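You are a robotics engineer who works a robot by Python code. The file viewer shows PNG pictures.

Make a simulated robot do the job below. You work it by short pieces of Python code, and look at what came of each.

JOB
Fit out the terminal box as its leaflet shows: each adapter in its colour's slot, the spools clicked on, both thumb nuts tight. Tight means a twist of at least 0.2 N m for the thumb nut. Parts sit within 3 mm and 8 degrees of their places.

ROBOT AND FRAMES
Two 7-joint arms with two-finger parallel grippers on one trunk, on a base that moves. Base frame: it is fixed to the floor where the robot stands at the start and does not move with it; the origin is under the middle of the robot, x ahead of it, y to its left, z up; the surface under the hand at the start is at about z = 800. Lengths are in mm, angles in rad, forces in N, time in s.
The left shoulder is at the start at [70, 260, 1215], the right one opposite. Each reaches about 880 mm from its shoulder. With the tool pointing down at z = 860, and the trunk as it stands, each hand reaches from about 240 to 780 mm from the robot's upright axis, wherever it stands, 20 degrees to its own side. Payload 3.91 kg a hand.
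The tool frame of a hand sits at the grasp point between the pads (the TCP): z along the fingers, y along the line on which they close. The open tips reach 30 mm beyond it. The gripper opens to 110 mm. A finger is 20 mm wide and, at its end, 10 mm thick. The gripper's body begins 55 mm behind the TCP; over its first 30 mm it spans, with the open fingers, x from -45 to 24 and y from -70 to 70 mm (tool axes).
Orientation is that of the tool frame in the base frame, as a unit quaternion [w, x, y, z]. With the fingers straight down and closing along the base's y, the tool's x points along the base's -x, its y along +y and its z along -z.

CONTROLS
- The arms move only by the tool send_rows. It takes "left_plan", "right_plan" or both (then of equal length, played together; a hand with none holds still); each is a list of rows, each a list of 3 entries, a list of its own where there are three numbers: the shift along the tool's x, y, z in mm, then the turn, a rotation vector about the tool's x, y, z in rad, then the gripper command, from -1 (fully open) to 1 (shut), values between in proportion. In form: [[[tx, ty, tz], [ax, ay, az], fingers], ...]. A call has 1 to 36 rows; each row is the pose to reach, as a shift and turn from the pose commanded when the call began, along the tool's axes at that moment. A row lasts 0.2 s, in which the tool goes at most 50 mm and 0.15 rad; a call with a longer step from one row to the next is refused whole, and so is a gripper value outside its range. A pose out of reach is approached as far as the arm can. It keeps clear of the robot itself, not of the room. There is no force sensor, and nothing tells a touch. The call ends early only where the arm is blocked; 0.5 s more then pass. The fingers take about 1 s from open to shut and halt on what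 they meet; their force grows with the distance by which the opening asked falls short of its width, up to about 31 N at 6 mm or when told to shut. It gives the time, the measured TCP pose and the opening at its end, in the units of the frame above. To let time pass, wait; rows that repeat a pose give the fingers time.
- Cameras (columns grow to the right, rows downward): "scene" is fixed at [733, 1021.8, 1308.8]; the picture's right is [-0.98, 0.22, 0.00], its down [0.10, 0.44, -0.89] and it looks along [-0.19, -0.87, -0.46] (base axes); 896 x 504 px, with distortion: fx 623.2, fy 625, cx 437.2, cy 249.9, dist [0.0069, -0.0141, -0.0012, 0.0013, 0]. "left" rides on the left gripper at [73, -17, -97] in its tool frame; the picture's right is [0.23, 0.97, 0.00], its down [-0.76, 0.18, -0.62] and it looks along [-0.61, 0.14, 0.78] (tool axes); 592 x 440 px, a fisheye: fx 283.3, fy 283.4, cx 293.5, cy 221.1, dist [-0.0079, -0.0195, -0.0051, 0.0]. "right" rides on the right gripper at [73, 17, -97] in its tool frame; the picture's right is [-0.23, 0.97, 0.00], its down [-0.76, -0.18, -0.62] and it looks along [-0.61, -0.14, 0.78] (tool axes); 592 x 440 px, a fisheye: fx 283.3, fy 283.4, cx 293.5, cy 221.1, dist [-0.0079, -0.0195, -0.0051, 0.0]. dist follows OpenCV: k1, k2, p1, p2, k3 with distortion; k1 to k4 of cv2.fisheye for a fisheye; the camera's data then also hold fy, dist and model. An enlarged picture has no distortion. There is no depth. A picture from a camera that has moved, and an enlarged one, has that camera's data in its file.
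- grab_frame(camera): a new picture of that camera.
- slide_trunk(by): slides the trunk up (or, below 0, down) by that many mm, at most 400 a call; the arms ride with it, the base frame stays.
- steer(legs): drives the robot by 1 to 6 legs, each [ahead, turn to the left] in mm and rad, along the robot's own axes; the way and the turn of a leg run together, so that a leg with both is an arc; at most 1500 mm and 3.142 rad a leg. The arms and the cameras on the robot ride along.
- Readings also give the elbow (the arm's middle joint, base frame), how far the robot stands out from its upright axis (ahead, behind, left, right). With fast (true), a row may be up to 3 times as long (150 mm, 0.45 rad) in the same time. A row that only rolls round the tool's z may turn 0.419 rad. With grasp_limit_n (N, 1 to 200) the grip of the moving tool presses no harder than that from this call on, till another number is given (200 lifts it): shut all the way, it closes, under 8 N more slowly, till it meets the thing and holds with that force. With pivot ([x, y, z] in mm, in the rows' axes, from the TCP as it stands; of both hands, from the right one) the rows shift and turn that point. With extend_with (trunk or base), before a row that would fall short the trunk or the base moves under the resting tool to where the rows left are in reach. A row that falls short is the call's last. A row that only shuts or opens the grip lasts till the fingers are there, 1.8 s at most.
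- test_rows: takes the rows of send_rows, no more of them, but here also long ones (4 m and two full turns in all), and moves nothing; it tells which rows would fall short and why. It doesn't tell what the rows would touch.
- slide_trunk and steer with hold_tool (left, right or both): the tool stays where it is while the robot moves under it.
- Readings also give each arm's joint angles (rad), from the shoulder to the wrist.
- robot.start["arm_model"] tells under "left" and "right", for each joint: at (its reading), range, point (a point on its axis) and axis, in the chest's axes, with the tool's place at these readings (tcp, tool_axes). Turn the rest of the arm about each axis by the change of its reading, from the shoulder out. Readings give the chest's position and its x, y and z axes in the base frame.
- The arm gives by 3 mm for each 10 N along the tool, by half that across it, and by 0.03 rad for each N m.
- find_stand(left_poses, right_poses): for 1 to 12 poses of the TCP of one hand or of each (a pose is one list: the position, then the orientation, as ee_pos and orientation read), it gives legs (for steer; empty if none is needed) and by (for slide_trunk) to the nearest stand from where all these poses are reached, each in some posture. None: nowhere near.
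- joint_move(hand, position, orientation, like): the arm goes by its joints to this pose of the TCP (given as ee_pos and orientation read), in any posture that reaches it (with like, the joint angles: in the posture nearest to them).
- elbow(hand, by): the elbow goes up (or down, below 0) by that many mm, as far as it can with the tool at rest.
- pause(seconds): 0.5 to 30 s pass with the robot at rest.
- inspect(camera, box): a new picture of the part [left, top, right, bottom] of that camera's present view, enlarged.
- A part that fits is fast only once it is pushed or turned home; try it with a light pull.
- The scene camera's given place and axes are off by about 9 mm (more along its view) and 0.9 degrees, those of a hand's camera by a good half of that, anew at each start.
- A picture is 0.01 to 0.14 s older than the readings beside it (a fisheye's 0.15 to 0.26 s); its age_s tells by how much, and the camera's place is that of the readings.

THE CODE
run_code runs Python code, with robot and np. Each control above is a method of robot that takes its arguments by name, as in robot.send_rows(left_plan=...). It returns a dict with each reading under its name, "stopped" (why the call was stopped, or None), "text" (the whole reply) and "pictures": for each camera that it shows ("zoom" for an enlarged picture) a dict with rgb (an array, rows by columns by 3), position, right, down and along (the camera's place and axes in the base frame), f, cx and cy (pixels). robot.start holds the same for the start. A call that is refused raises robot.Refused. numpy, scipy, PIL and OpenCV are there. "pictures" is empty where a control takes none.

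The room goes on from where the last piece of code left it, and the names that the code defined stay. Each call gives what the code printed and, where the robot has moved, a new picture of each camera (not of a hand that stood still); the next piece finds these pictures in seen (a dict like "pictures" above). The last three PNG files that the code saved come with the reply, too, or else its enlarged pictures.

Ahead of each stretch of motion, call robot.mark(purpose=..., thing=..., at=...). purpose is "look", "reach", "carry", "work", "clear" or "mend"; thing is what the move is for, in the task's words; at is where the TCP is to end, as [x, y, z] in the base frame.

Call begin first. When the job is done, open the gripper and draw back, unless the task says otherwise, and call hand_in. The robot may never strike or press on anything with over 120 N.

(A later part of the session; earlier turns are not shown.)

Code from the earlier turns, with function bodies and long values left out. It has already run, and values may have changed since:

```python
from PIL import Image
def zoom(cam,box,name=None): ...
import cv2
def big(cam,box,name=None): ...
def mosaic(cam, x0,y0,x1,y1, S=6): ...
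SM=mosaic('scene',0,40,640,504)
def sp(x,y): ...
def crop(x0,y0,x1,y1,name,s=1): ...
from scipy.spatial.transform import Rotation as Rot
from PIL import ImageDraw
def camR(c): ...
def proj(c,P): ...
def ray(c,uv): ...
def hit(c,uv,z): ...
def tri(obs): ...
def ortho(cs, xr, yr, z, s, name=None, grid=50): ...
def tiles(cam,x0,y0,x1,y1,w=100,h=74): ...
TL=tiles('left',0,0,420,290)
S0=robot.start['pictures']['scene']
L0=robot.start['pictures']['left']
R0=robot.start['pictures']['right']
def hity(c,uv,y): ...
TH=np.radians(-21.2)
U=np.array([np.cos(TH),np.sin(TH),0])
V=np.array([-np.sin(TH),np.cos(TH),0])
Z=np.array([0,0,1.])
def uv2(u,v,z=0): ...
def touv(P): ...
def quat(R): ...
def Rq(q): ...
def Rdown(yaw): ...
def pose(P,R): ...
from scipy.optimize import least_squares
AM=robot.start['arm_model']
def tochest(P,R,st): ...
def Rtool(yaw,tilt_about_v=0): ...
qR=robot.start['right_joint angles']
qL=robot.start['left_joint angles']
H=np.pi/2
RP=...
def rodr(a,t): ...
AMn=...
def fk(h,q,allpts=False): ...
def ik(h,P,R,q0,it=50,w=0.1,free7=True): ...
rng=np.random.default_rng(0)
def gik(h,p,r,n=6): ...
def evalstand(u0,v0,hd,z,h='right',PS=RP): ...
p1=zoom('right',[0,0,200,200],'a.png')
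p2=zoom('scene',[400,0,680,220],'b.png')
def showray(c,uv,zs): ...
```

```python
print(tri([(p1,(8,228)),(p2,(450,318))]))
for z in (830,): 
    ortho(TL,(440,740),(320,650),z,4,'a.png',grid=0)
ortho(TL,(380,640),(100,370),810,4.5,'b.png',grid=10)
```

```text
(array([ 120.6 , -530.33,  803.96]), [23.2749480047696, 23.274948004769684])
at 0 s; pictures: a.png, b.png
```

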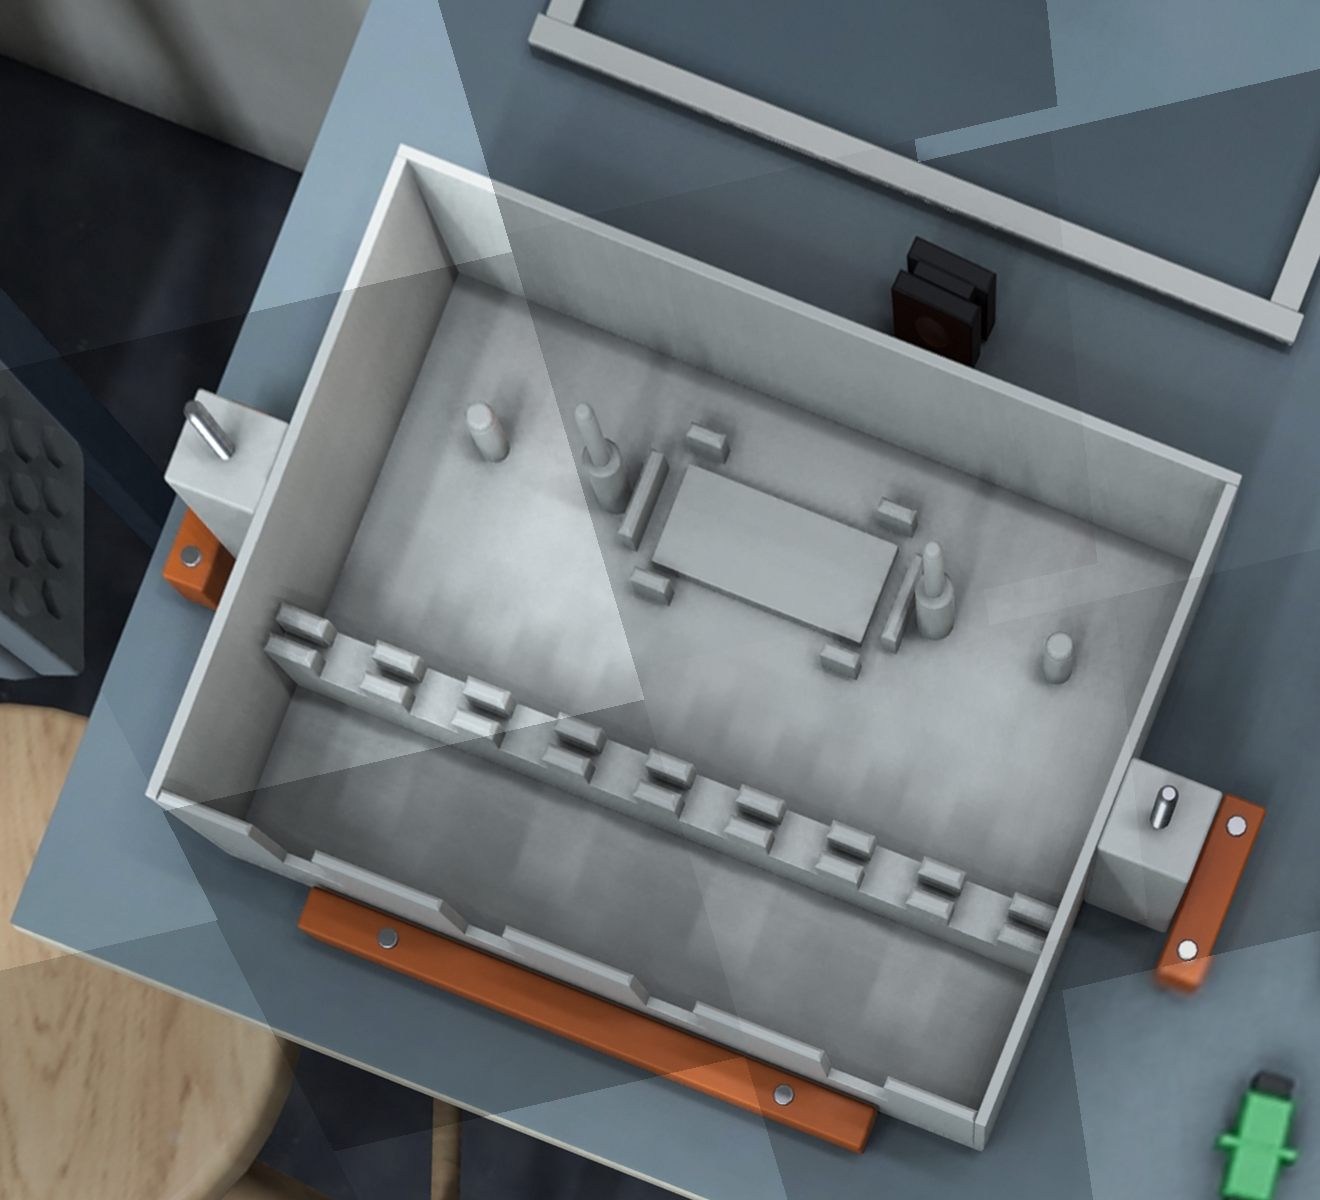

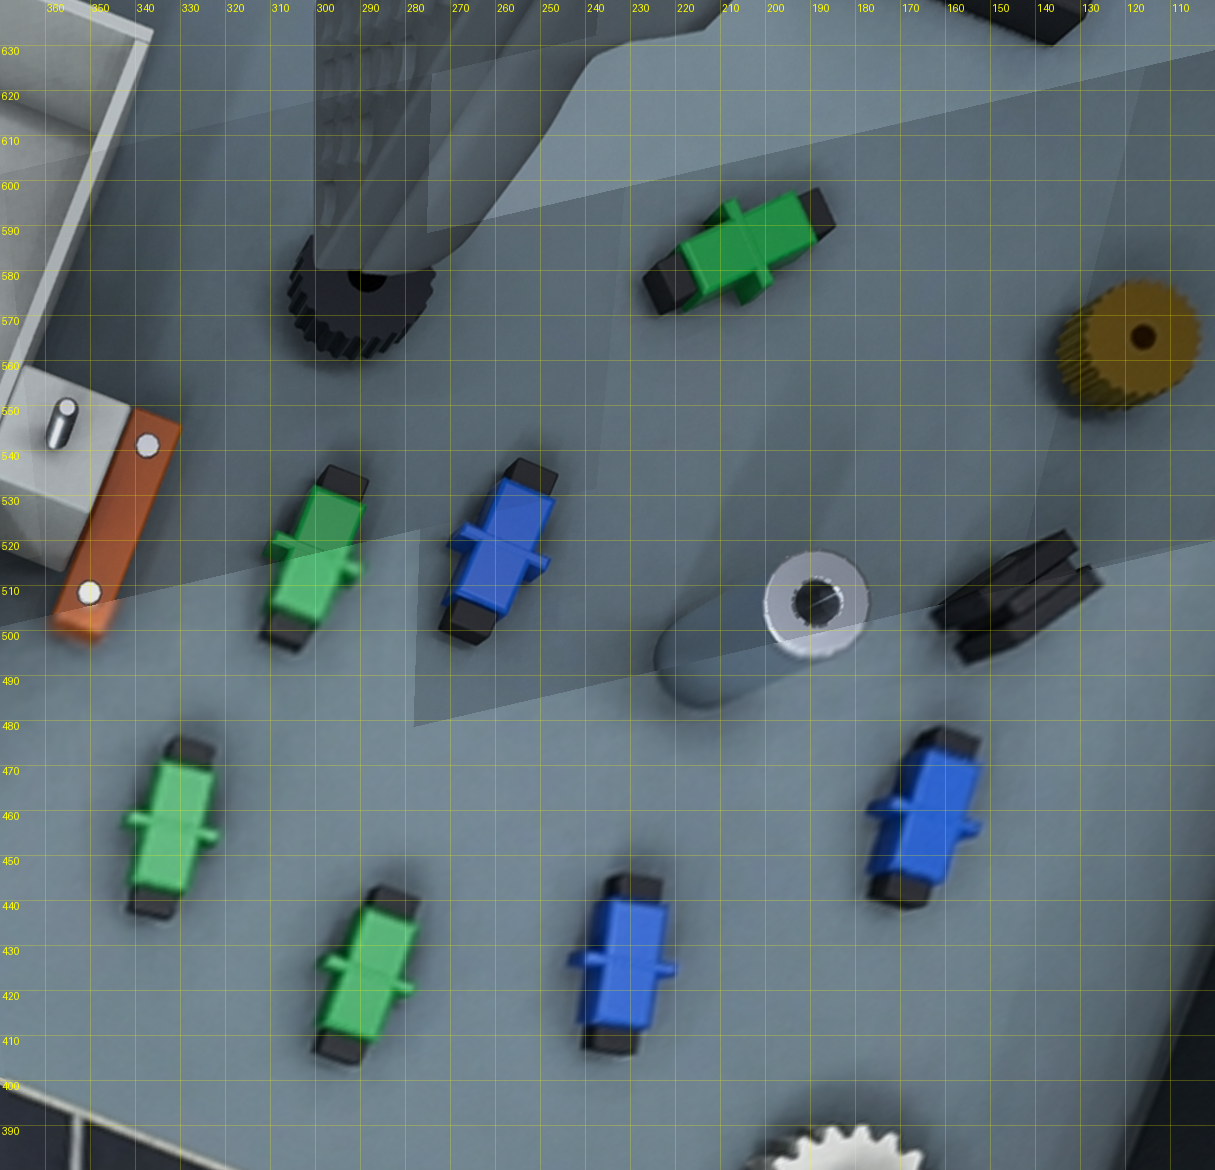

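```python
import time
def unit(v): v=np.asarray(v,float); return v/np.linalg.norm(v,axis=-1,keepdims=True)
def dS(px,py,x0=370,y0=310): return camR(SM)@ray(SM,(x0*6+px,(y0-40)*6+py))
def dO(c,px,py,xr1,yr1,z,s): return camR(c)@unit(np.array([xr1-py/s,yr1-px/s,z])-c['position'])
dL=lambda px,py: dO(L0,px,py,740,650,830,4)
dL2=lambda px,py: dO(L0,px,py,640,370,810,4.5)
dS2=lambda px,py: dS(px,py,390,235)
pairs={
'BR':(dS(335,95),dL(1241,476)),'FR':(dS(1124,161),dL(986,1145)),'BL':(dS(86,826),dL(400,144)),'FL':(dS(1119,946),dL(146,795)),
'fBR':(dS(349,244),dL(1188,561)),'studRt':(dS(729,33),dL(1169,793)),'studRb':(dS(728,95),dL(1160,822)),'studLt':(dS(581,868),dL(192,407)),'studLb':(dS(580,944),dL(227,452)),
'pegR':(dS(509,280),dL(1059,643)),'pegL':(dS(372,835),dL(480,416)),'pinR':(dS(483,296),dL(932,549)),'pinL':(dS(404,605),dL(583,410)),
'padBR':(dS(404,472),dL(897,545)),'padFR':(dS(539,485),dL(862,639)),'padBL':(dS(351,678),dL(691,465)),'padFL':(dS(497,692),dL(654,559)),
'scr1':(dS(1147,437),dL(783,1095)),'scr2':(dS(1149,844),dL(388,938)),'scr3':(dS(455,1153),dL(190,555)),
'earLF':(dS(644,1006),dL(165,477)),'earLB':(dS(499,991),dL(201,390)),'earRB':(dS(680,63),dL(1222,794)),'earRF':(dS(786,71),dL(1186,882)),
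'n1a':(dS(1119,831),dL(248,833)),'n1b':(dS(1120,757),dL(312,859)),'n2a':(dS(1121,626),dL(439,908)),'n2b':(dS(1122,562),dL(503,935)),'n3a':(dS(1122,445),dL(629,983)),'n3b':(dS(1122,391),dL(693,1010)),'n4a':(dS(1123,286),dL(820,1057)),'n4b':(dS(1123,238),dL(884,1085)),
'nut':(dS2(247,162),dL2(1143,337)),'spacer':(dS2(575,178),dL2(817,603)),'knob':(dS2(332,494),dL2(367,274)),
'lidFR':(dS(1197/.9,139/.9,160,320),dL(1291,343)),'lidFL':(dS(912/.9,805/.9,160,320),dL(529,43)),
}
def triD(cs,ds):
    A=np.zeros((3,3));b=np.zeros(3)
    for (p,R),d in zip(cs,ds):
        w=R.T@d;Q=np.eye(3)-np.outer(w,w);A+=Q;b+=Q@p
    P=np.linalg.solve(A,b); return P,np.concatenate([np.cross(P-p,R.T@d) for (p,R),d in zip(cs,ds)])
def camd(c,x): return (c['position']+x[:3], camR(c)@Rot.from_rotvec(x[3:6]).as_matrix().T)
def res(x):
    cs=[camd(SM,x[:6]),camd(L0,x[6:12])]; r=[];Ps={}
    for k,ds in pairs.items():
        P,e=triD(cs,ds); r.append(e/0.15); Ps[k]=P
    zs=np.array([Ps[k][2] for k in ('BR','FR','BL','FL')])
    r+=[(zs-zs.mean())/0.2,x[:3]/6,x[3:6]/0.01,x[6:9]/3,x[9:12]/0.005]
    res.Ps=Ps
    return np.concatenate(r)
s=least_squares(res,np.zeros(12),loss='soft_l1',x_scale=[1,1,1,.002,.002,.002]*2); res(s.x); print(s.x[:3],s.x[3:6]*1000,s.x[6:9],s.x[9:]*1000)
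Ps=res.Ps; C=np.mean([Ps[k] for k in ('BR','FR','BL','FL')],0); bv=unit(Ps['BL']+Ps['FL']-Ps['BR']-Ps['FR']); bu=np.cross(bv,Z); print(C,np.degrees(np.arctan2(bu[1],bu[0])))
cs=[camd(SM,s.x[:6]),camd(L0,s.x[6:12])]
for k,P in Ps.items(): print(k,np.array([(P-C)@bu,(P-C)@bv,P[2]]),'%.2f'%np.linalg.norm(triD(cs,pairs[k])[1]))
x0cal=s.x.copy()
```

```text
[-334.96 -606.9  -100.8 ] [-0.16  0.18  0.76] [1.73 1.73 1.73] [ 0.07 -0.06 -0.2 ]
[ 396.91  411.36 1204.95] -22.515164164191177
BR [   0.56   -0.7  1204.96] 0.00
FR [  -0.56   -0.74 1204.96] 0.00
BL [   0.56    0.73 1204.94] 0.01
FL [  -0.56    0.71 1204.95] 0.00
fBR [   0.53   -0.66 1204.73] 0.00
studRt [   0.01   -0.79 1205.08] 0.01
studRb [   0.01   -0.79 1204.97] 0.00
studLt [   0.      0.8  1205.05] 0.01
studLb [   0.      0.8  1204.94] 0.01
pegR [   0.28   -0.52 1204.81] 0.01
pegL [   0.28    0.54 1204.79] 0.00
pinR [   0.28   -0.29 1204.95] 0.00
pinL [   0.28    0.31 1204.93] 0.00
padBR [   0.37   -0.18 1204.73] 0.00
padFR [   0.19   -0.19 1204.73] 0.01
padBL [   0.37    0.2  1204.72] 0.00
padFL [   0.19    0.2  1204.72] 0.01
scr1 [  -0.6    -0.37 1204.77] 0.01
scr2 [  -0.6     0.36 1204.76] 0.01
scr3 [   0.01    0.95 1204.73] 0.16
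earLF [  -0.08    0.88 1204.94] 0.01
earLB [   0.08    0.88 1204.94] 0.01
earRB [   0.08   -0.87 1204.97] 0.01
earRF [  -0.07   -0.87 1204.97] 0.01
n1a [  -0.56    0.54 1204.94] 0.01
n1b [  -0.56    0.43 1204.95] 0.01
n2a [  -0.55    0.21 1204.95] 0.01
n2b [  -0.55    0.1  1204.95] 0.01
n3a [  -0.55   -0.12 1204.96] 0.01
n3b [  -0.55   -0.23 1204.96] 0.01
n4a [  -0.55   -0.44 1204.97] 0.02
n4b [  -0.55   -0.55 1204.96] 0.02
nut [   0.79   -2.15 1204.81] 0.01
spacer [   0.16   -1.78 1205.03] 0.01
knob [   0.46   -1.1  1204.8 ] 0.01
lidFR [   0.96   -0.68 1204.72] 0.00
lidFL [   0.96    0.76 1204.7 ] 0.01
at 0 s; pictures: none, as the robot has not moved
```

```python
def triD(cs,ds):
    A=np.zeros((3,3));b=np.zeros(3)
    for (p,R),d in zip(cs,ds):
        w=R.T@d;Q=np.eye(3)-np.outer(w,w);A+=Q;b+=Q@p
    P=np.linalg.solve(A,b); return P,np.concatenate([np.cross(unit(P-p),R.T@d)*500 for (p,R),d in zip(cs,ds)])
def res(x):
    cs=[camd(SM,x[:6]),camd(L0,x[6:12])]; r=[];Ps={}
    for k,ds in pairs.items():
        if k=='scr3': continue
        P,e=triD(cs,ds); r.append(e/0.15); Ps[k]=P
    zs=np.array([Ps[k][2] for k in ('BR','FR','BL','FL')])
    r+=[(zs-zs.mean())/0.2,x[:3]/6,x[3:6]/0.01,x[6:9]/3,x[9:12]/0.005]
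    res.Ps=Ps
    return np.concatenate(r)
s=least_squares(res,np.zeros(12),x_scale=[1,1,1,.002,.002,.002]*2); res(s.x); print(s.x[:3],s.x[3:6]*1000,s.x[6:9],s.x[9:]*1000)
Ps=res.Ps; C=np.mean([Ps[k] for k in ('BR','FR','BL','FL')],0); bv=unit(Ps['BL']+Ps['FL']-Ps['BR']-Ps['FR']); bu=np.cross(bv,Z); print(C,np.degrees(np.arctan2(bu[1],bu[0])))
cs=[camd(SM,s.x[:6]),camd(L0,s.x[6:12])]
for k,P in Ps.items(): print(k,np.array([(P-C)@bu,(P-C)@bv,P[2]]),'%.2f'%np.linalg.norm(triD(cs,pairs[k])[1]))
x0cal=s.x.copy()
crop(470,335,560,420,'a.png',2)
crop(410,345,480,450,'b.png',2)
```

```text
[  3.61  -1.46 -10.57] [-7.4  -5.4  11.21] [-0.9   0.36  2.64] [ 5.23  7.55 -0.91]
[572.72 477.27 839.61] -22.094821585218977
BR [  86.15 -109.24  840.04] 0.16
FR [ -86.15 -112.95  839.15] 2.45
BL [ 85.31 111.95 839.24] 0.18
FL [-85.31 110.24 839.99] 0.44
fBR [  81.93 -102.69  805.11] 0.31
studRt [   1.42 -122.33  856.8 ] 0.21
studRb [   0.93 -122.62  840.49] 0.13
studLt [  0.35 123.69 855.64] 0.23
studLb [  0.15 123.57 839.04] 0.41
pegR [ 43.03 -80.35 816.63] 0.18
pegL [ 42.36  81.97 815.32] 0.24
pinR [ 42.98 -45.52 837.88] 0.14
pinL [ 42.82  47.12 837.23] 0.07
padBR [ 56.72 -28.8  804.61] 0.18
padFR [ 29.48 -29.49 804.72] 0.75
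padBL [ 56.4   30.81 803.51] 0.27
padFL [ 28.77  30.41 804.14] 0.70
scr1 [-91.65 -56.76 811.22] 0.01
scr2 [-92.19  55.97 810.39] 0.07
earLF [-11.49 135.07 839.56] 0.28
earLB [ 11.71 135.25 838.87] 0.19
earRB [  12.85 -134.05  840.22] 0.05
earRF [ -10.57 -133.95  840.76] 0.20
n1a [-84.82  83.97 839.31] 0.05
n1b [-84.87  66.83 839.61] 0.02
n2a [-84.57  33.5  839.47] 0.39
n2b [-84.74  16.38 839.62] 0.24
n3a [-84.31 -16.82 840.07] 0.50
n3b [-84.37 -33.76 839.74] 0.30
n4a [-83.91 -67.03 840.55] 0.89
n4b [-84.08 -84.09 840.17] 0.52
nut [ 121.29 -334.79  814.31] 0.15
spacer [  24.92 -276.82  848.23] 0.11
knob [  70.24 -171.54  815.01] 0.24
lidFR [ 146.98 -106.22  803.07] 0.01
lidFL [146.16 114.31 801.76] 0.06
at 0 s; pictures: a.png, b.png
```

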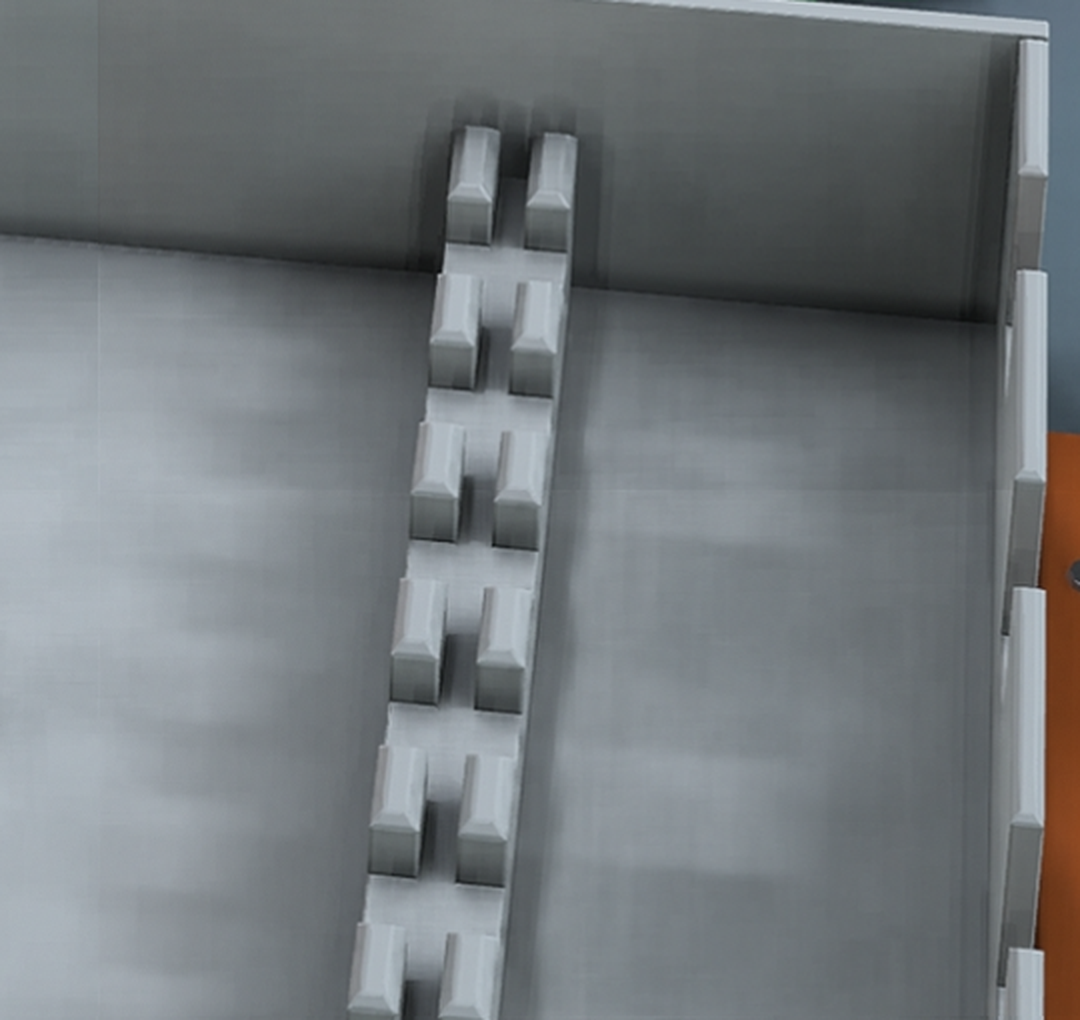

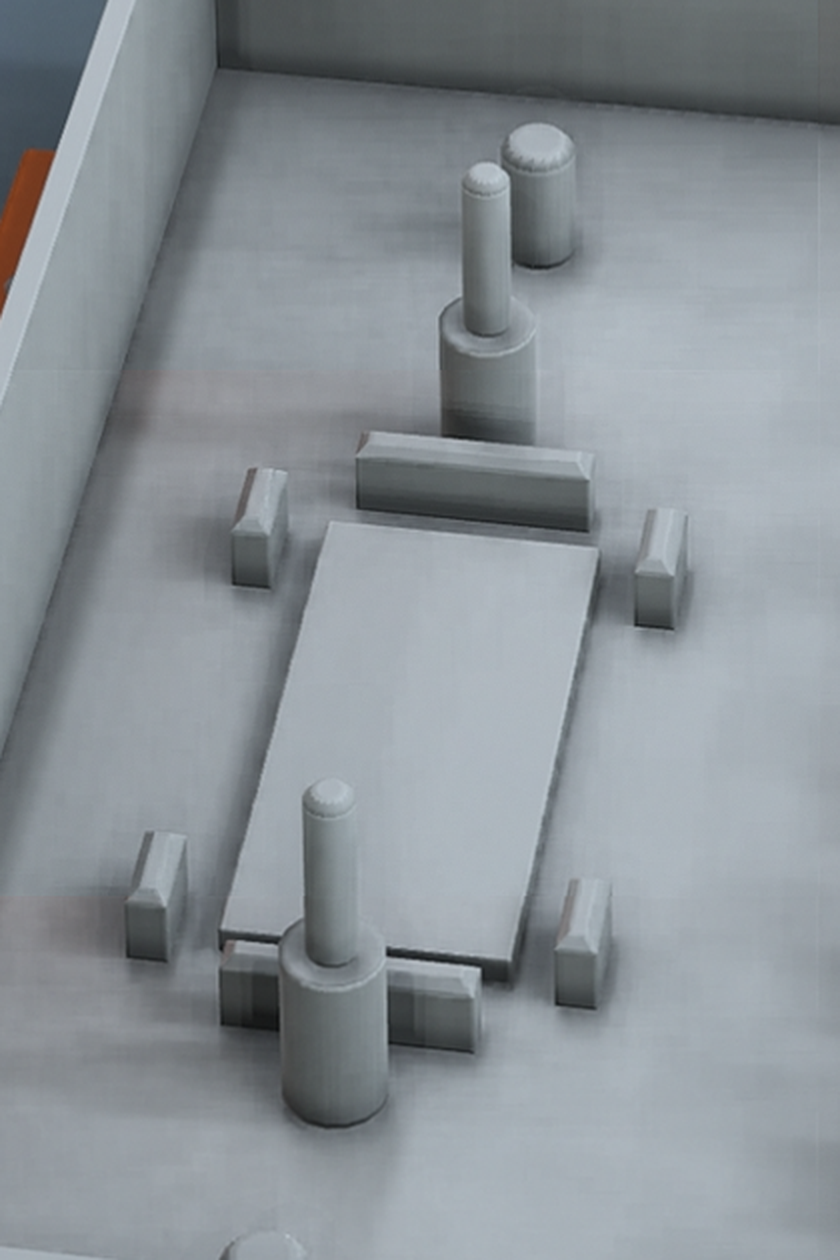

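```python
pS,RS=camd(SM,x0cal[:6])
def on_v(d,v):
    w=RS.T@d; t=(v-(pS-C)@bv)/(w@bv); P=pS+t*w; return np.array([(P-C)@bu,(P-C)@bv,P[2]-(C[2]-41)])
dA=lambda px,py: dS(px/2,py/2,470,335)
dB=lambda px,py: dS(px/2,py/2,410,345)
for q in [(429,386),(472,389),(510,393),(552,396),(431,345),(452,336)]: print('rail',on_v(dA(*q),-69.4))
for q in [(1003,636),(1030,480)]: print('notch',on_v(dA(*q),-33.5),on_v(dA(*q),-66.5))
for q in [(356,508),(588,530),(357,457)]: print('endtab',on_v(dB(*q),-33))
for q in [(232,585),(270,587),(635,627),(674,629),(233,531),(253,516)]: print('tab',on_v(dB(*q),-22))
for q in [(126,958),(167,960),(555,1006),(597,1008)]: print('tab',on_v(dB(*q),32))
for q in [(280,955),(387,955),(303,800),(355,800),(283,1095),(330,790)]: print('pin',on_v(dB(*q),46.3))
for q in [(501,150),(576,152),(540,245),(539,138)]: print('peg',on_v(dB(*q),-81))
for q in [(566,880),(597,880),(100,1008),(1102,1133)]: print('stud',on_v(dS(*q),123),on_v(dS(*q),111))
```

```text
rail [-23.08 -69.4   17.95]
rail [-27.54 -69.4   18.14]
rail [-31.48 -69.4   18.12]
rail [-35.81 -69.4   18.29]
rail [-23.07 -69.4   23.22]
rail [-25.18 -69.4   24.63]
notch [-82.09 -33.5   22.09] [-83.73 -66.5   -4.24]
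notch [-83.21 -33.5   41.36] [-84.91 -66.5   16.08]
endtab [ 54.45 -33.     4.9 ]
endtab [ 30.48 -33.     5.34]
endtab [ 54.31 -33.    11.47]
tab [ 65.3  -22.     2.43]
tab [ 61.38 -22.     2.72]
tab [ 24.08 -22.     2.81]
tab [ 20.14 -22.     3.11]
tab [ 65.11 -22.     9.36]
tab [ 63.03 -22.    11.55]
tab [65.32 32.    1.75]
tab [61.34 32.    2.11]
tab [24.1  32.    2.18]
tab [20.11 32.    2.55]
pin [47.65 46.3  17.69]
pin [37.65 46.3  19.23]
pin [45.34 46.3  36.41]
pin [40.54 46.3  37.12]
pin [47.53 46.3   0.73]
pin [42.84 46.3  37.95]
peg [ 47.   -81.    15.66]
peg [ 38.89 -81.    16.4 ]
peg [ 42.7  -81.     3.64]
peg [ 42.9  -81.    17.74]
stud [  2.96 123.    53.44] [  4.46 111.    41.32]
stud [ -2.02 123.    54.28] [ -0.65 111.    42.18]
stud [ 81.53 123.    11.19] [ 85.16 111.    -2.07]
stud [-84.56 123.    13.51] [-85.43 111.     0.31]
at 0 s; pictures: none, as the robot has not moved
```

```python
lib=r'''
from scipy.ndimage import map_coordinates, gaussian_filter1d
from scipy.optimize import least_squares
_CNT={}
class G:
    def __init__(s,name,cam,sp=3.): s.P=[];s.T=[];s.prims=[];s.cam=cam;s.name=name;s.i=0;s.sp=sp;s.tags=[];s.tag=''
    def n(s,L,mn=2):
        k=(s.name,s.i); s.i+=1
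        if k not in _CNT: _CNT[k]=max(mn,int(round(L/s.sp)))
        return _CNT[k]
    def line(s,a,b,trim=0.7):
        a=np.array(a,float);b=np.array(b,float);L=np.linalg.norm(b-a)+1e-9;n=s.n(L);t=(b-a)/L
        tr=min(trim,L*.2); f=tr+(np.arange(n)+.5)/n*(L-2*tr)
        s.P.append(a+f[:,None]*t);s.T.append(np.tile(t,(n,1)));s.tags+=[s.tag]*n
    def poly(s,pts,closed=True):
        for i in range(len(pts)-(0 if closed else 1)): s.line(pts[i],pts[(i+1)%len(pts)])
    def rect(s,x0,x1,y0,y1,z): s.poly([(x0,y0,z),(x1,y0,z),(x1,y1,z),(x0,y1,z)])
    def box(s,x0,x1,y0,y1,z0,z1,e='tvb'):
        x0,x1=min(x0,x1),max(x0,x1);y0,y1=(y0,y1) if y0<y1 else (y1,y0)
        s.prims.append(('b',np.array([x0,y0,z0]),np.array([x1,y1,z1])))
        if 't' in e: s.rect(x0,x1,y0,y1,z1)
        if 'b' in e: s.rect(x0,x1,y0,y1,z0)
        if 'v' in e:
            for x in (x0,x1):
                for y in (y0,y1): s.line((x,y,z0),(x,y,z1))
    def circle(s,x,y,z,r):
        n=s.n(2*np.pi*r*1.5,12);a=np.arange(n)*2*np.pi/n
        s.P.append(np.c_[x+r*np.cos(a),y+r*np.sin(a),np.full(n,z)]);s.T.append(np.c_[-np.sin(a),np.cos(a),0*a]);s.tags+=[s.tag]*n
    def cyl(s,x,y,r,z0,z1,e='tsb'):
        s.prims.append(('c',x,y,r,z0,z1))
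        if 't' in e: s.circle(x,y,z1,r)
        if 'b' in e: s.circle(x,y,z0,r)
        if 's' in e:
            d=s.cam[:2]-[x,y];D=np.linalg.norm(d);a0=np.arctan2(d[1],d[0]);da=np.arccos(min(1,r/D))
            for a in (a0+da,a0-da):
                px,py=x+r*np.cos(a),y+r*np.sin(a); sp=s.sp; s.sp=sp/2; s.line((px,py,z0),(px,py,z1)); s.sp=sp
    def out(s): return np.concatenate(s.P),np.concatenate(s.T)
def hidden(prims,cam,P,eps=0.25):
    D=P-cam; hid=np.zeros(len(P),bool); D=np.where(np.abs(D)<1e-9,1e-9,D)
    for pr in prims:
        if pr[0]=='b':
            t0=(pr[1]+eps-cam)/D;t1=(pr[2]-eps-cam)/D
            lo=np.minimum(t0,t1).max(1);hi=np.maximum(t0,t1).min(1)
        else:
            _,x,y,r,z0,z1=pr;o=cam[:2]-[x,y];A=(D[:,:2]**2).sum(1);B=D[:,:2]@o;Cc=o@o-(r-eps)**2
            ds=B*B-A*Cc;sq=np.sqrt(np.maximum(ds,0));ta=(z0+eps-cam[2])/D[:,2];tb=(z1-eps-cam[2])/D[:,2]
            lo=np.maximum((-B-sq)/A,np.minimum(ta,tb));hi=np.minimum((-B+sq)/A,np.maximum(ta,tb));hi=np.where(ds>0,hi,-1e9)
        hid|=(lo<hi)&(lo<1)&(hi>0)
    return hid
def T4(R=None,p=None):
    T=np.eye(4)
    if R is not None: T[:3,:3]=R
    if p is not None: T[:3,3]=p
    return T
def Tx(x): return T4(cv2.Rodrigues(np.array(x[3:6],float))[0],x[:3])
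def Tyaw(x,y,z,a): return T4(rodr([0,0,1],a),[x,y,z])
def inv(T): return T4(T[:3,:3].T,-T[:3,:3].T@T[:3,3])
def app(T,P): return np.asarray(P,float)@T[:3,:3].T+T[:3,3]
def camT(c): return T4(camR(c).T,c['position'])
def tile_uv(t,X): return np.stack([t['f']*X[...,0]/X[...,2]+t['cx'],t['f']*X[...,1]/X[...,2]+t['cy']],-1)
def pick_tile(tl,X,m=14):
    best=np.full(len(X),-1);sc=np.full(len(X),-1e9)
    for i,t in enumerate(tl):
        uv=tile_uv(t,X);h,w=t['rgb'].shape[:2]
        mg=np.minimum(np.minimum(uv[:,0],w-1-uv[:,0]),np.minimum(uv[:,1],h-1-uv[:,1]))
        s_=np.where((mg>m)&(X[:,2]>1),np.minimum(mg,60)/60+3*np.log(t['f'])+mg*1e-4,-1e9)
        b=s_>sc;best[b]=i;sc[b]=s_[b]
    return best
def find_edges(tl,X,Tn,Rmm,gmin=1.5):
    # X,Tn in camera frame; returns idx, plane normals N, strength
    ti=pick_tile(tl,X);I=[];N=[];W=[]
    for i in np.unique(ti[ti>=0]):
        t=tl[i];idx=np.where(ti==i)[0];x=X[idx]
        if 'g' not in t: t['g']=np.sqrt(t['rgb'].astype(np.float32)+4)*16
        uv=tile_uv(t,x);tg=tile_uv(t,x+Tn[idx]*0.1)-uv;ln=np.linalg.norm(tg,axis=1);tg/=ln[:,None]+1e-12
        nr=np.c_[-tg[:,1],tg[:,0]]
        n3=unit(np.cross(x,Tn[idx]));ppm=np.abs(((tile_uv(t,x+n3*0.1)-uv)*nr).sum(1))*10
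        Rp=np.maximum(Rmm*ppm,1.6);K=int(np.ceil(Rp.max()*2))+6;s_=np.arange(-K,K+1)*0.5
        al=np.linspace(-1,1,5)[None,:]*np.clip(ln*10*0.5,1,4)[:,None]
        pts=uv[:,None,None,:]+s_[None,:,None,None]*nr[:,None,None,:]+al[:,None,:,None]*tg[:,None,None,:]
        sh=pts.shape[:3];pp=pts.reshape(sh[0],-1,2).astype(np.float32)
        prof=cv2.remap(t['g'],pp[...,0],pp[...,1],cv2.INTER_LINEAR,borderMode=cv2.BORDER_REPLICATE).reshape(*sh,3).mean(2)
        g=np.sqrt((gaussian_filter1d(prof,1.8,axis=1,order=1)**2).mean(2))*2
        pk=np.zeros_like(g,bool);pk[:,1:-1]=(g[:,1:-1]>g[:,:-2])&(g[:,1:-1]>=g[:,2:])
        sc=np.where(pk&(np.abs(s_)[None]<=Rp[:,None])&(g>gmin),np.sqrt(g)*np.exp(-0.5*(s_[None]/Rp[:,None]*1.5)**2),0)
        k=sc.argmax(1);r=np.arange(len(k));ok=(sc[r,k]>0)&(ln*10>0.25*ppm);k=np.clip(k,1,len(s_)-2)
        a,b,c=g[r,k-1],g[r,k],g[r,k+1];off=s_[k]+0.5*0.5*(a-c)/np.minimum(a-2*b+c,-1e-6)
        q=uv+off[:,None]*nr;d0=np.c_[(q-[t['cx'],t['cy']])/t['f'],np.ones(len(q))]
        n_=unit(np.cross(d0,np.c_[tg,np.zeros(len(q))]))
        I.append(idx[ok]);N.append(n_[ok]);W.append(b[ok])
    if not I: return np.zeros(0,int),np.zeros((0,3)),np.zeros(0)
    return np.concatenate(I),np.concatenate(N),np.concatenate(W)
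def measure(tl,Tcb,model,dims,Rmm,occ=(),gmin=1.5,tags=None):
    # Tcb: body->camera ; occ: list of (Tc_o,prims)
    cam=inv(Tcb)[:3,3];g=model(dims,cam);P,Tn=g.out();vis=~hidden(g.prims,cam,P);X=app(Tcb,P)
    if tags is not None: vis&=np.array([t in tags for t in g.tags])
    for Tco,pr in occ:
        Ti=inv(Tco);vis&=~hidden(pr,Ti[:3,3],app(Ti,X),eps=-0.6)
    ids=np.where(vis)[0];i,N,W=find_edges(tl,X[ids],Tn[ids]@Tcb[:3,:3].T,Rmm,gmin)
    return dict(ids=ids[i],N=N,w=np.clip(W/8,0.3,1),vis=ids,D=np.linalg.norm(X[ids[i]],axis=1))
def resid(m,Tcb,model,dims):
    P,_=model(dims,inv(Tcb)[:3,3]).out();X=app(Tcb,P[m['ids']])
    return (unit(X)*m['N']).sum(1)*m['D']
def vview(tl,dirc,up,f,W,H):
    z=unit(dirc);x=unit(np.cross(z,up));y=np.cross(z,x);Rv=np.array([x,y,z])
    uu,vv=np.meshgrid(np.arange(W)-W/2,np.arange(H)-H/2);X=np.stack([uu/f,vv/f,np.ones_like(uu)],-1)@Rv
    out=np.zeros((H,W,3),np.uint8);ti=pick_tile(tl,X.reshape(-1,3)*100,2).reshape(H,W)
    for i in np.unique(ti[ti>=0]):
        uv=tile_uv(tl[i],X).astype(np.float32);im=cv2.remap(tl[i]['rgb'],uv[...,0],uv[...,1],cv2.INTER_CUBIC);out[ti==i]=im[ti==i]
    return dict(rgb=out,Rv=Rv,f=f,W=W,H=H)
def vuv(v,X):
    Y=np.asarray(X)@v['Rv'].T; return np.stack([Y[...,0]/Y[...,2]*v['f']+v['W']/2,Y[...,1]/Y[...,2]*v['f']+v['H']/2],-1)
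def vdir(v,u,w): return unit(np.array([(u-v['W']/2)/v['f'],(w-v['H']/2)/v['f'],1])@v['Rv'])
def show(tl,Tcw,centre,width,name,pts=(),W=900,H=600,up=None,gamma=1.):
    # centre in world; pts: list of camera-frame point arrays
    c=app(Tcw,centre);upc=Tcw[:3,:3]@(Z if up is None else np.array(up,float))
    v=vview(tl,c,upc,W*np.linalg.norm(c)/width,W,H)
    im=(255*(v['rgb']/255.)**gamma).astype(np.uint8);I=Image.fromarray(im);d=ImageDraw.Draw(I)
    for X,col in zip(pts,['red','yellow','cyan','magenta','lime','orange']*5):
        for u,w in vuv(v,X):
            if 0<=u<W and 0<=w<H: d.rectangle([round(u)-.5,round(w)-.5,round(u)+.5,round(w)+.5],fill=col)
    if name: I.save(name)
    v['I']=I
    return v
def vispts(Tcb,model,dims,occ=()):
    cam=inv(Tcb)[:3,3];g=model(dims,cam);P,_=g.out();vis=~hidden(g.prims,cam,P);X=app(Tcb,P)
    for Tco,pr in occ:
        Ti=inv(Tco);vis&=~hidden(pr,Ti[:3,3],app(Ti,X))
    return X[vis]
def boxmodel(d,cam):
    g=G('box',cam,3.5);a,b,H,t,fz=d['a'],d['b'],d['H'],d['t'],d['fz'];ch=d['ch']
    g.tag='wall'
    g.box(a-t,a,-b,b,0,H,'');g.box(-a,a,b-t,b,0,H,'');g.box(-a,a,-b,-b+t,0,H,'');g.box(-a,-a+t,-b,b,0,d['nb'],'');g.box(-a,a,-b,b,0,fz,'')
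    g.poly([(-a,-b,H),(a,-b,H),(a,b,H),(-a,b,H)],False);g.poly([(-a+t,-b+t,H),(a-t,-b+t,H),(a-t,b-t,H),(-a+t,b-t,H)],False)
    for x in (-a,a):
        for y in (-b,b): g.line((x,y,0),(x,y,H))
    g.tag='floor';g.rect(-a+t,a-t,-b+t,b-t,fz);g.rect(-a,a,-b,b,0)
    g.tag='notch';nw=d['nw']/2;e=[-b]+[c*d['np']+s*nw for c in (-1.5,-.5,.5,1.5) for s in (-1,1)]+[b]
    for i in range(5):
        y0,y1=e[2*i],e[2*i+1];g.box(-a,-a+t,y0,y1,d['nb']-1,H,'')
        for x in (-a,-a+t):
            g.line((x,y0+2,H-d['nc']),(x,y1-2,H-d['nc']))
            if i>0: g.line((x,y0,d['nb']),(x,y0,H-1.5))
            if i<4: g.line((x,y1,d['nb']),(x,y1,H-1.5)); g.line((x,y1,d['nb']),(x,e[2*i+2],d['nb']))
    g.tag='rail';ru,rw,rz=d['ru'],d['rw'],d['rz'];g.box(ru-rw,ru+rw,-b+t,b-t,fz-1,rz,'')
    for k in range(9):
        c=(k-4)*d['sp'];y0,y1=c-d['pw']/2,c+d['pw']/2
        if k==0:y0=-b+t
        if k==8:y1=b-t
        for s in (-1,1):
            g.box(ru+s*d['gap']/2,ru+s*rw,y0,y1,rz,d['pz'],'tv')
            g.box(ru+s*(d['gap']/2+.8),ru+s*(rw-.8),y0+.8,y1-.8,rz,d['pz']+1,'')
            for y in (y0,y1): g.line((ru+s*d['gap']/2,y,rz),(ru+s*rw,y,rz))
            if k<8: g.line((ru+s*rw,y1,rz),(ru+s*rw,c+d['sp']-d['pw']/2,rz))
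    g.tag='nest';nu=d['nu'];g.box(nu-d['padu'],nu+d['padu'],-d['padv'],d['padv'],fz,d['padz'],'t')
    for s in (-1,1):
        g.tag='nest'
        g.box(nu-d['etu'],nu+d['etu'],s*d['etv'],s*(d['etv']+d['tt']),fz,d['tz'])
        for s2 in (-1,1): g.box(nu+s2*d['stu'],nu+s2*(d['stu']+d['tt']),s*d['stv0'],s*d['stv1'],fz,d['tz'])
        g.tag='pin'
        g.cyl(nu,s*d['pinv'],d['shr'],fz,d['shz']);g.cyl(nu,s*d['pinv'],d['pinr'],d['shz'],d['pinz'],'sb')
        g.tag='peg'
        g.cyl(nu,s*d['pegv'],d['pegr'],fz,d['pegz'],'sbt')
        g.tag='ear';g.box(-d['eu'],d['eu'],s*b,s*d['ev'],0,H,'tv')
        g.tag='stud';g.cyl(0,s*d['sv'],d['sr'],H,d['sz'],'s')
    return g
'''
open('lib.py','w').write(lib); exec(lib)
BD=dict(a=85,b=110.5,H=41,t=3,fz=3,ch=1.3,nb=22,nw=17,np=50,nc=0.5,ru=-29.7,rw=6.3,rz=18,sp=25,pw=11.2,gap=4,pz=23.3,nu=42.6,padu=14,padv=30,padz=5,etu=12,etv=35,tt=4,tz=9.5,stu=18.6,stv0=22,stv1=32,pinv=46.3,shr=5,shz=19,pinr=2.4,pinz=37,pegv=81,pegr=4,pegz=16,eu=12,ev=134.5,sv=123,sr=2.5,sz=56)
# scene tiles (static)
TS0=[zoom('scene',[x,y,x+149,y+84]) for x in (370,440) for y in (310,365,420)]
Tbox=Tyaw(C[0],C[1],C[2]-41,np.arctan2(bu[1],bu[0]))
TwS=T4(RS.T,pS); pL,RL=camd(L0,x0cal[6:]); TwL0=T4(RL.T,pL)
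for tl,Tw,n in ((TS0,TwS,'a.png'),(TL,TwL0,'b.png')):
    show(tl,inv(Tw),app(Tbox,[0,0,20]),220 if n=='a.png' else 300,n,[vispts(inv(Tw)@Tbox,boxmodel,BD)],1200,900)
```

```text
at 0 s; pictures: a.png, b.png
```

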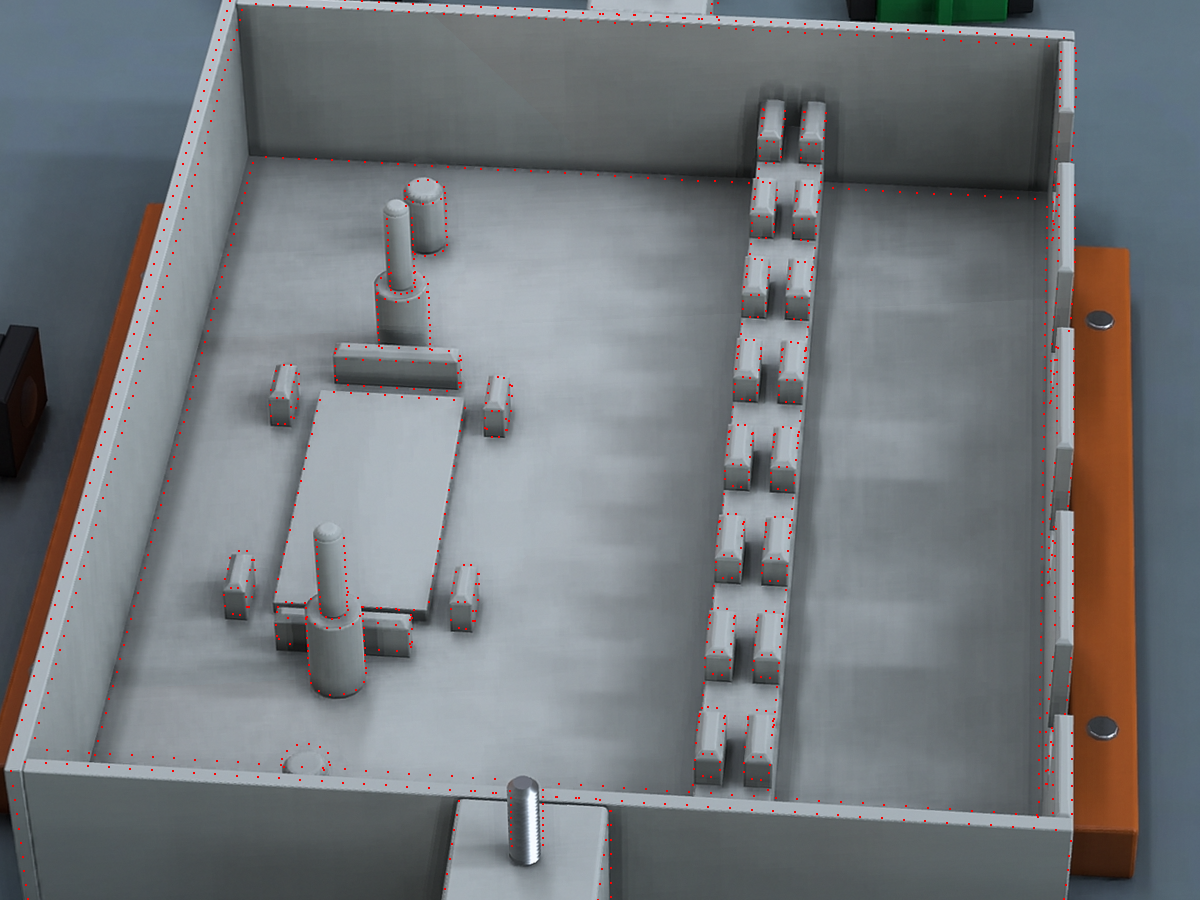

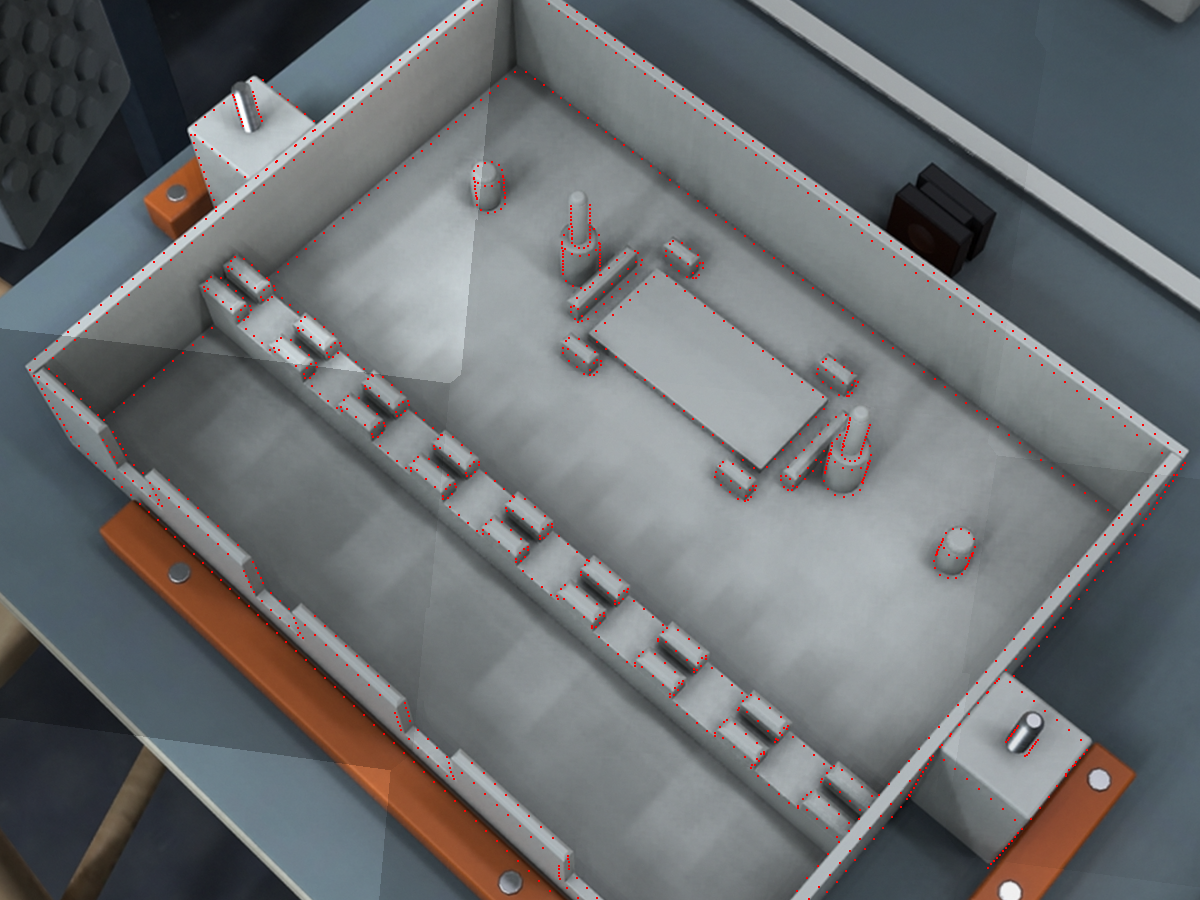

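```python
known={'BR':(85,-110.5,41),'BL':(85,110.5,41),'FL':(-85,110.5,41),'studRb':(0,-123,41),'studLb':(0,123,41),'padBR':(56.6,-30,5),'padBL':(56.6,30,5),'padFR':(28.6,-30,5),'padFL':(28.6,30,5),'n1a':(-85,83.5,41),'n4a':(-85,-66.5,41),'n4b':(-85,-83.5,41),'pinR':(42.6,-46.3,39),'pinL':(42.6,46.3,39)}
def pnp(T0,Ps_,ds):
    f=lambda x:(np.cross(unit(app(T0@Tx(x),Ps_)),ds)*500).ravel()
    s=least_squares(f,np.zeros(6),x_scale=[1,1,1,.01,.01,.01],loss='soft_l1',f_scale=.3); return T0@Tx(s.x),np.abs(s.fun).max()
TSb,e1=pnp(inv(TwS)@Tbox,np.array(list(known.values())),np.array([pairs[k][0] for k in known]))
TLb,e2=pnp(inv(TwL0)@Tbox,np.array(list(known.values())),np.array([pairs[k][1] for k in known])); print(e1,e2)
def fitviews(views,model,dims,free,Rs=(1.5,1,.7,.5),prior=1.5,verbose=True):
    # views: list of dict(tl,T,occ)
    dims=dict(dims); d0=dict(dims)
    for Rmm in Rs:
        ms=[measure(v['tl'],v['T'],model,dims,Rmm,v.get('occ',())) for v in views]
        n=len(views)
        def f(x):
            d=dict(dims); 
            for i,k in enumerate(free): d[k]=dims[k]+x[6*n+i]
            r=[resid(m,v['T']@Tx(x[6*i:6*i+6]),model,d)*m['w'] for i,(m,v) in enumerate(zip(ms,views))]
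            r.append(np.array([(d[k]-d0[k])/prior*0.1 for k in free]))
            return np.concatenate(r)
        s=least_squares(f,np.zeros(6*n+len(free)),x_scale=[1,1,1,.01,.01,.01]*n+[1]*len(free),loss='cauchy',f_scale=max(.12,Rmm/4),max_nfev=15,diff_step=None)
        for i,v in enumerate(views): v['T']=v['T']@Tx(s.x[6*i:6*i+6])
        for i,k in enumerate(free): dims[k]+=s.x[6*n+i]
        if verbose: print(Rmm,[len(m['ids']) for m in ms],[len(m['vis']) for m in ms],'med %.3f'%np.median(np.abs(s.fun)))
    return dims
views=[dict(tl=TS0,T=TSb),dict(tl=TL,T=TLb)]
t0=time.time()
free=[k for k in BD if k not in ('sp','ch','sz','pinz')]
BD1=fitviews(views,boxmodel,BD,free); print(time.time()-t0)
print({k:round(v,2) for k,v in BD1.items()})
for v,n in zip(views,('a.png','b.png')):
    show(v['tl'],v['T'],[0,0,20],220 if n=='a.png' else 300,n,[vispts(v['T'],boxmodel,BD1)],1200,900)
```

```text
0.5392763026551561 0.9198307047030702
1.5 [1504, 1597] [1526, 1631] med 0.070
1 [1490, 1582] [1517, 1630] med 0.054
0.7 [1486, 1548] [1516, 1627] med 0.048
0.5 [1463, 1496] [1515, 1626] med 0.044
54.42419481277466
{'a': np.float64(84.99), 'b': np.float64(109.97), 'H': np.float64(41.36), 't': np.float64(2.87), 'fz': np.float64(3.66), 'ch': 1.3, 'nb': np.float64(21.55), 'nw': np.float64(16.1), 'np': np.float64(49.78), 'nc': np.float64(-0.06), 'ru': np.float64(-29.99), 'rw': np.float64(6.44), 'rz': np.float64(17.44), 'sp': 25, 'pw': np.float64(11.45), 'gap': np.float64(3.52), 'pz': np.float64(23.53), 'nu': np.float64(42.04), 'padu': np.float64(13.9), 'padv': np.float64(29.89), 'padz': np.float64(6.29), 'etu': np.float64(12.01), 'etv': np.float64(35.41), 'tt': np.float64(3.99), 'tz': np.float64(10.53), 'stu': np.float64(18.41), 'stv0': np.float64(21.96), 'stv1': np.float64(32.03), 'pinv':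 np.float64(46.02), 'shr': np.float64(4.96), 'shz': np.float64(20.47), 'pinr': np.float64(2.43), 'pinz': 37, 'pegv': np.float64(80.9), 'pegr': np.float64(3.94), 'pegz': np.float64(16.31), 'eu': np.float64(11.89), 'ev': np.float64(133.97), 'sv': np.float64(122.01), 'sr': np.float64(2.47), 'sz': 56}
at 0 s; pictures: a.png, b.png
```

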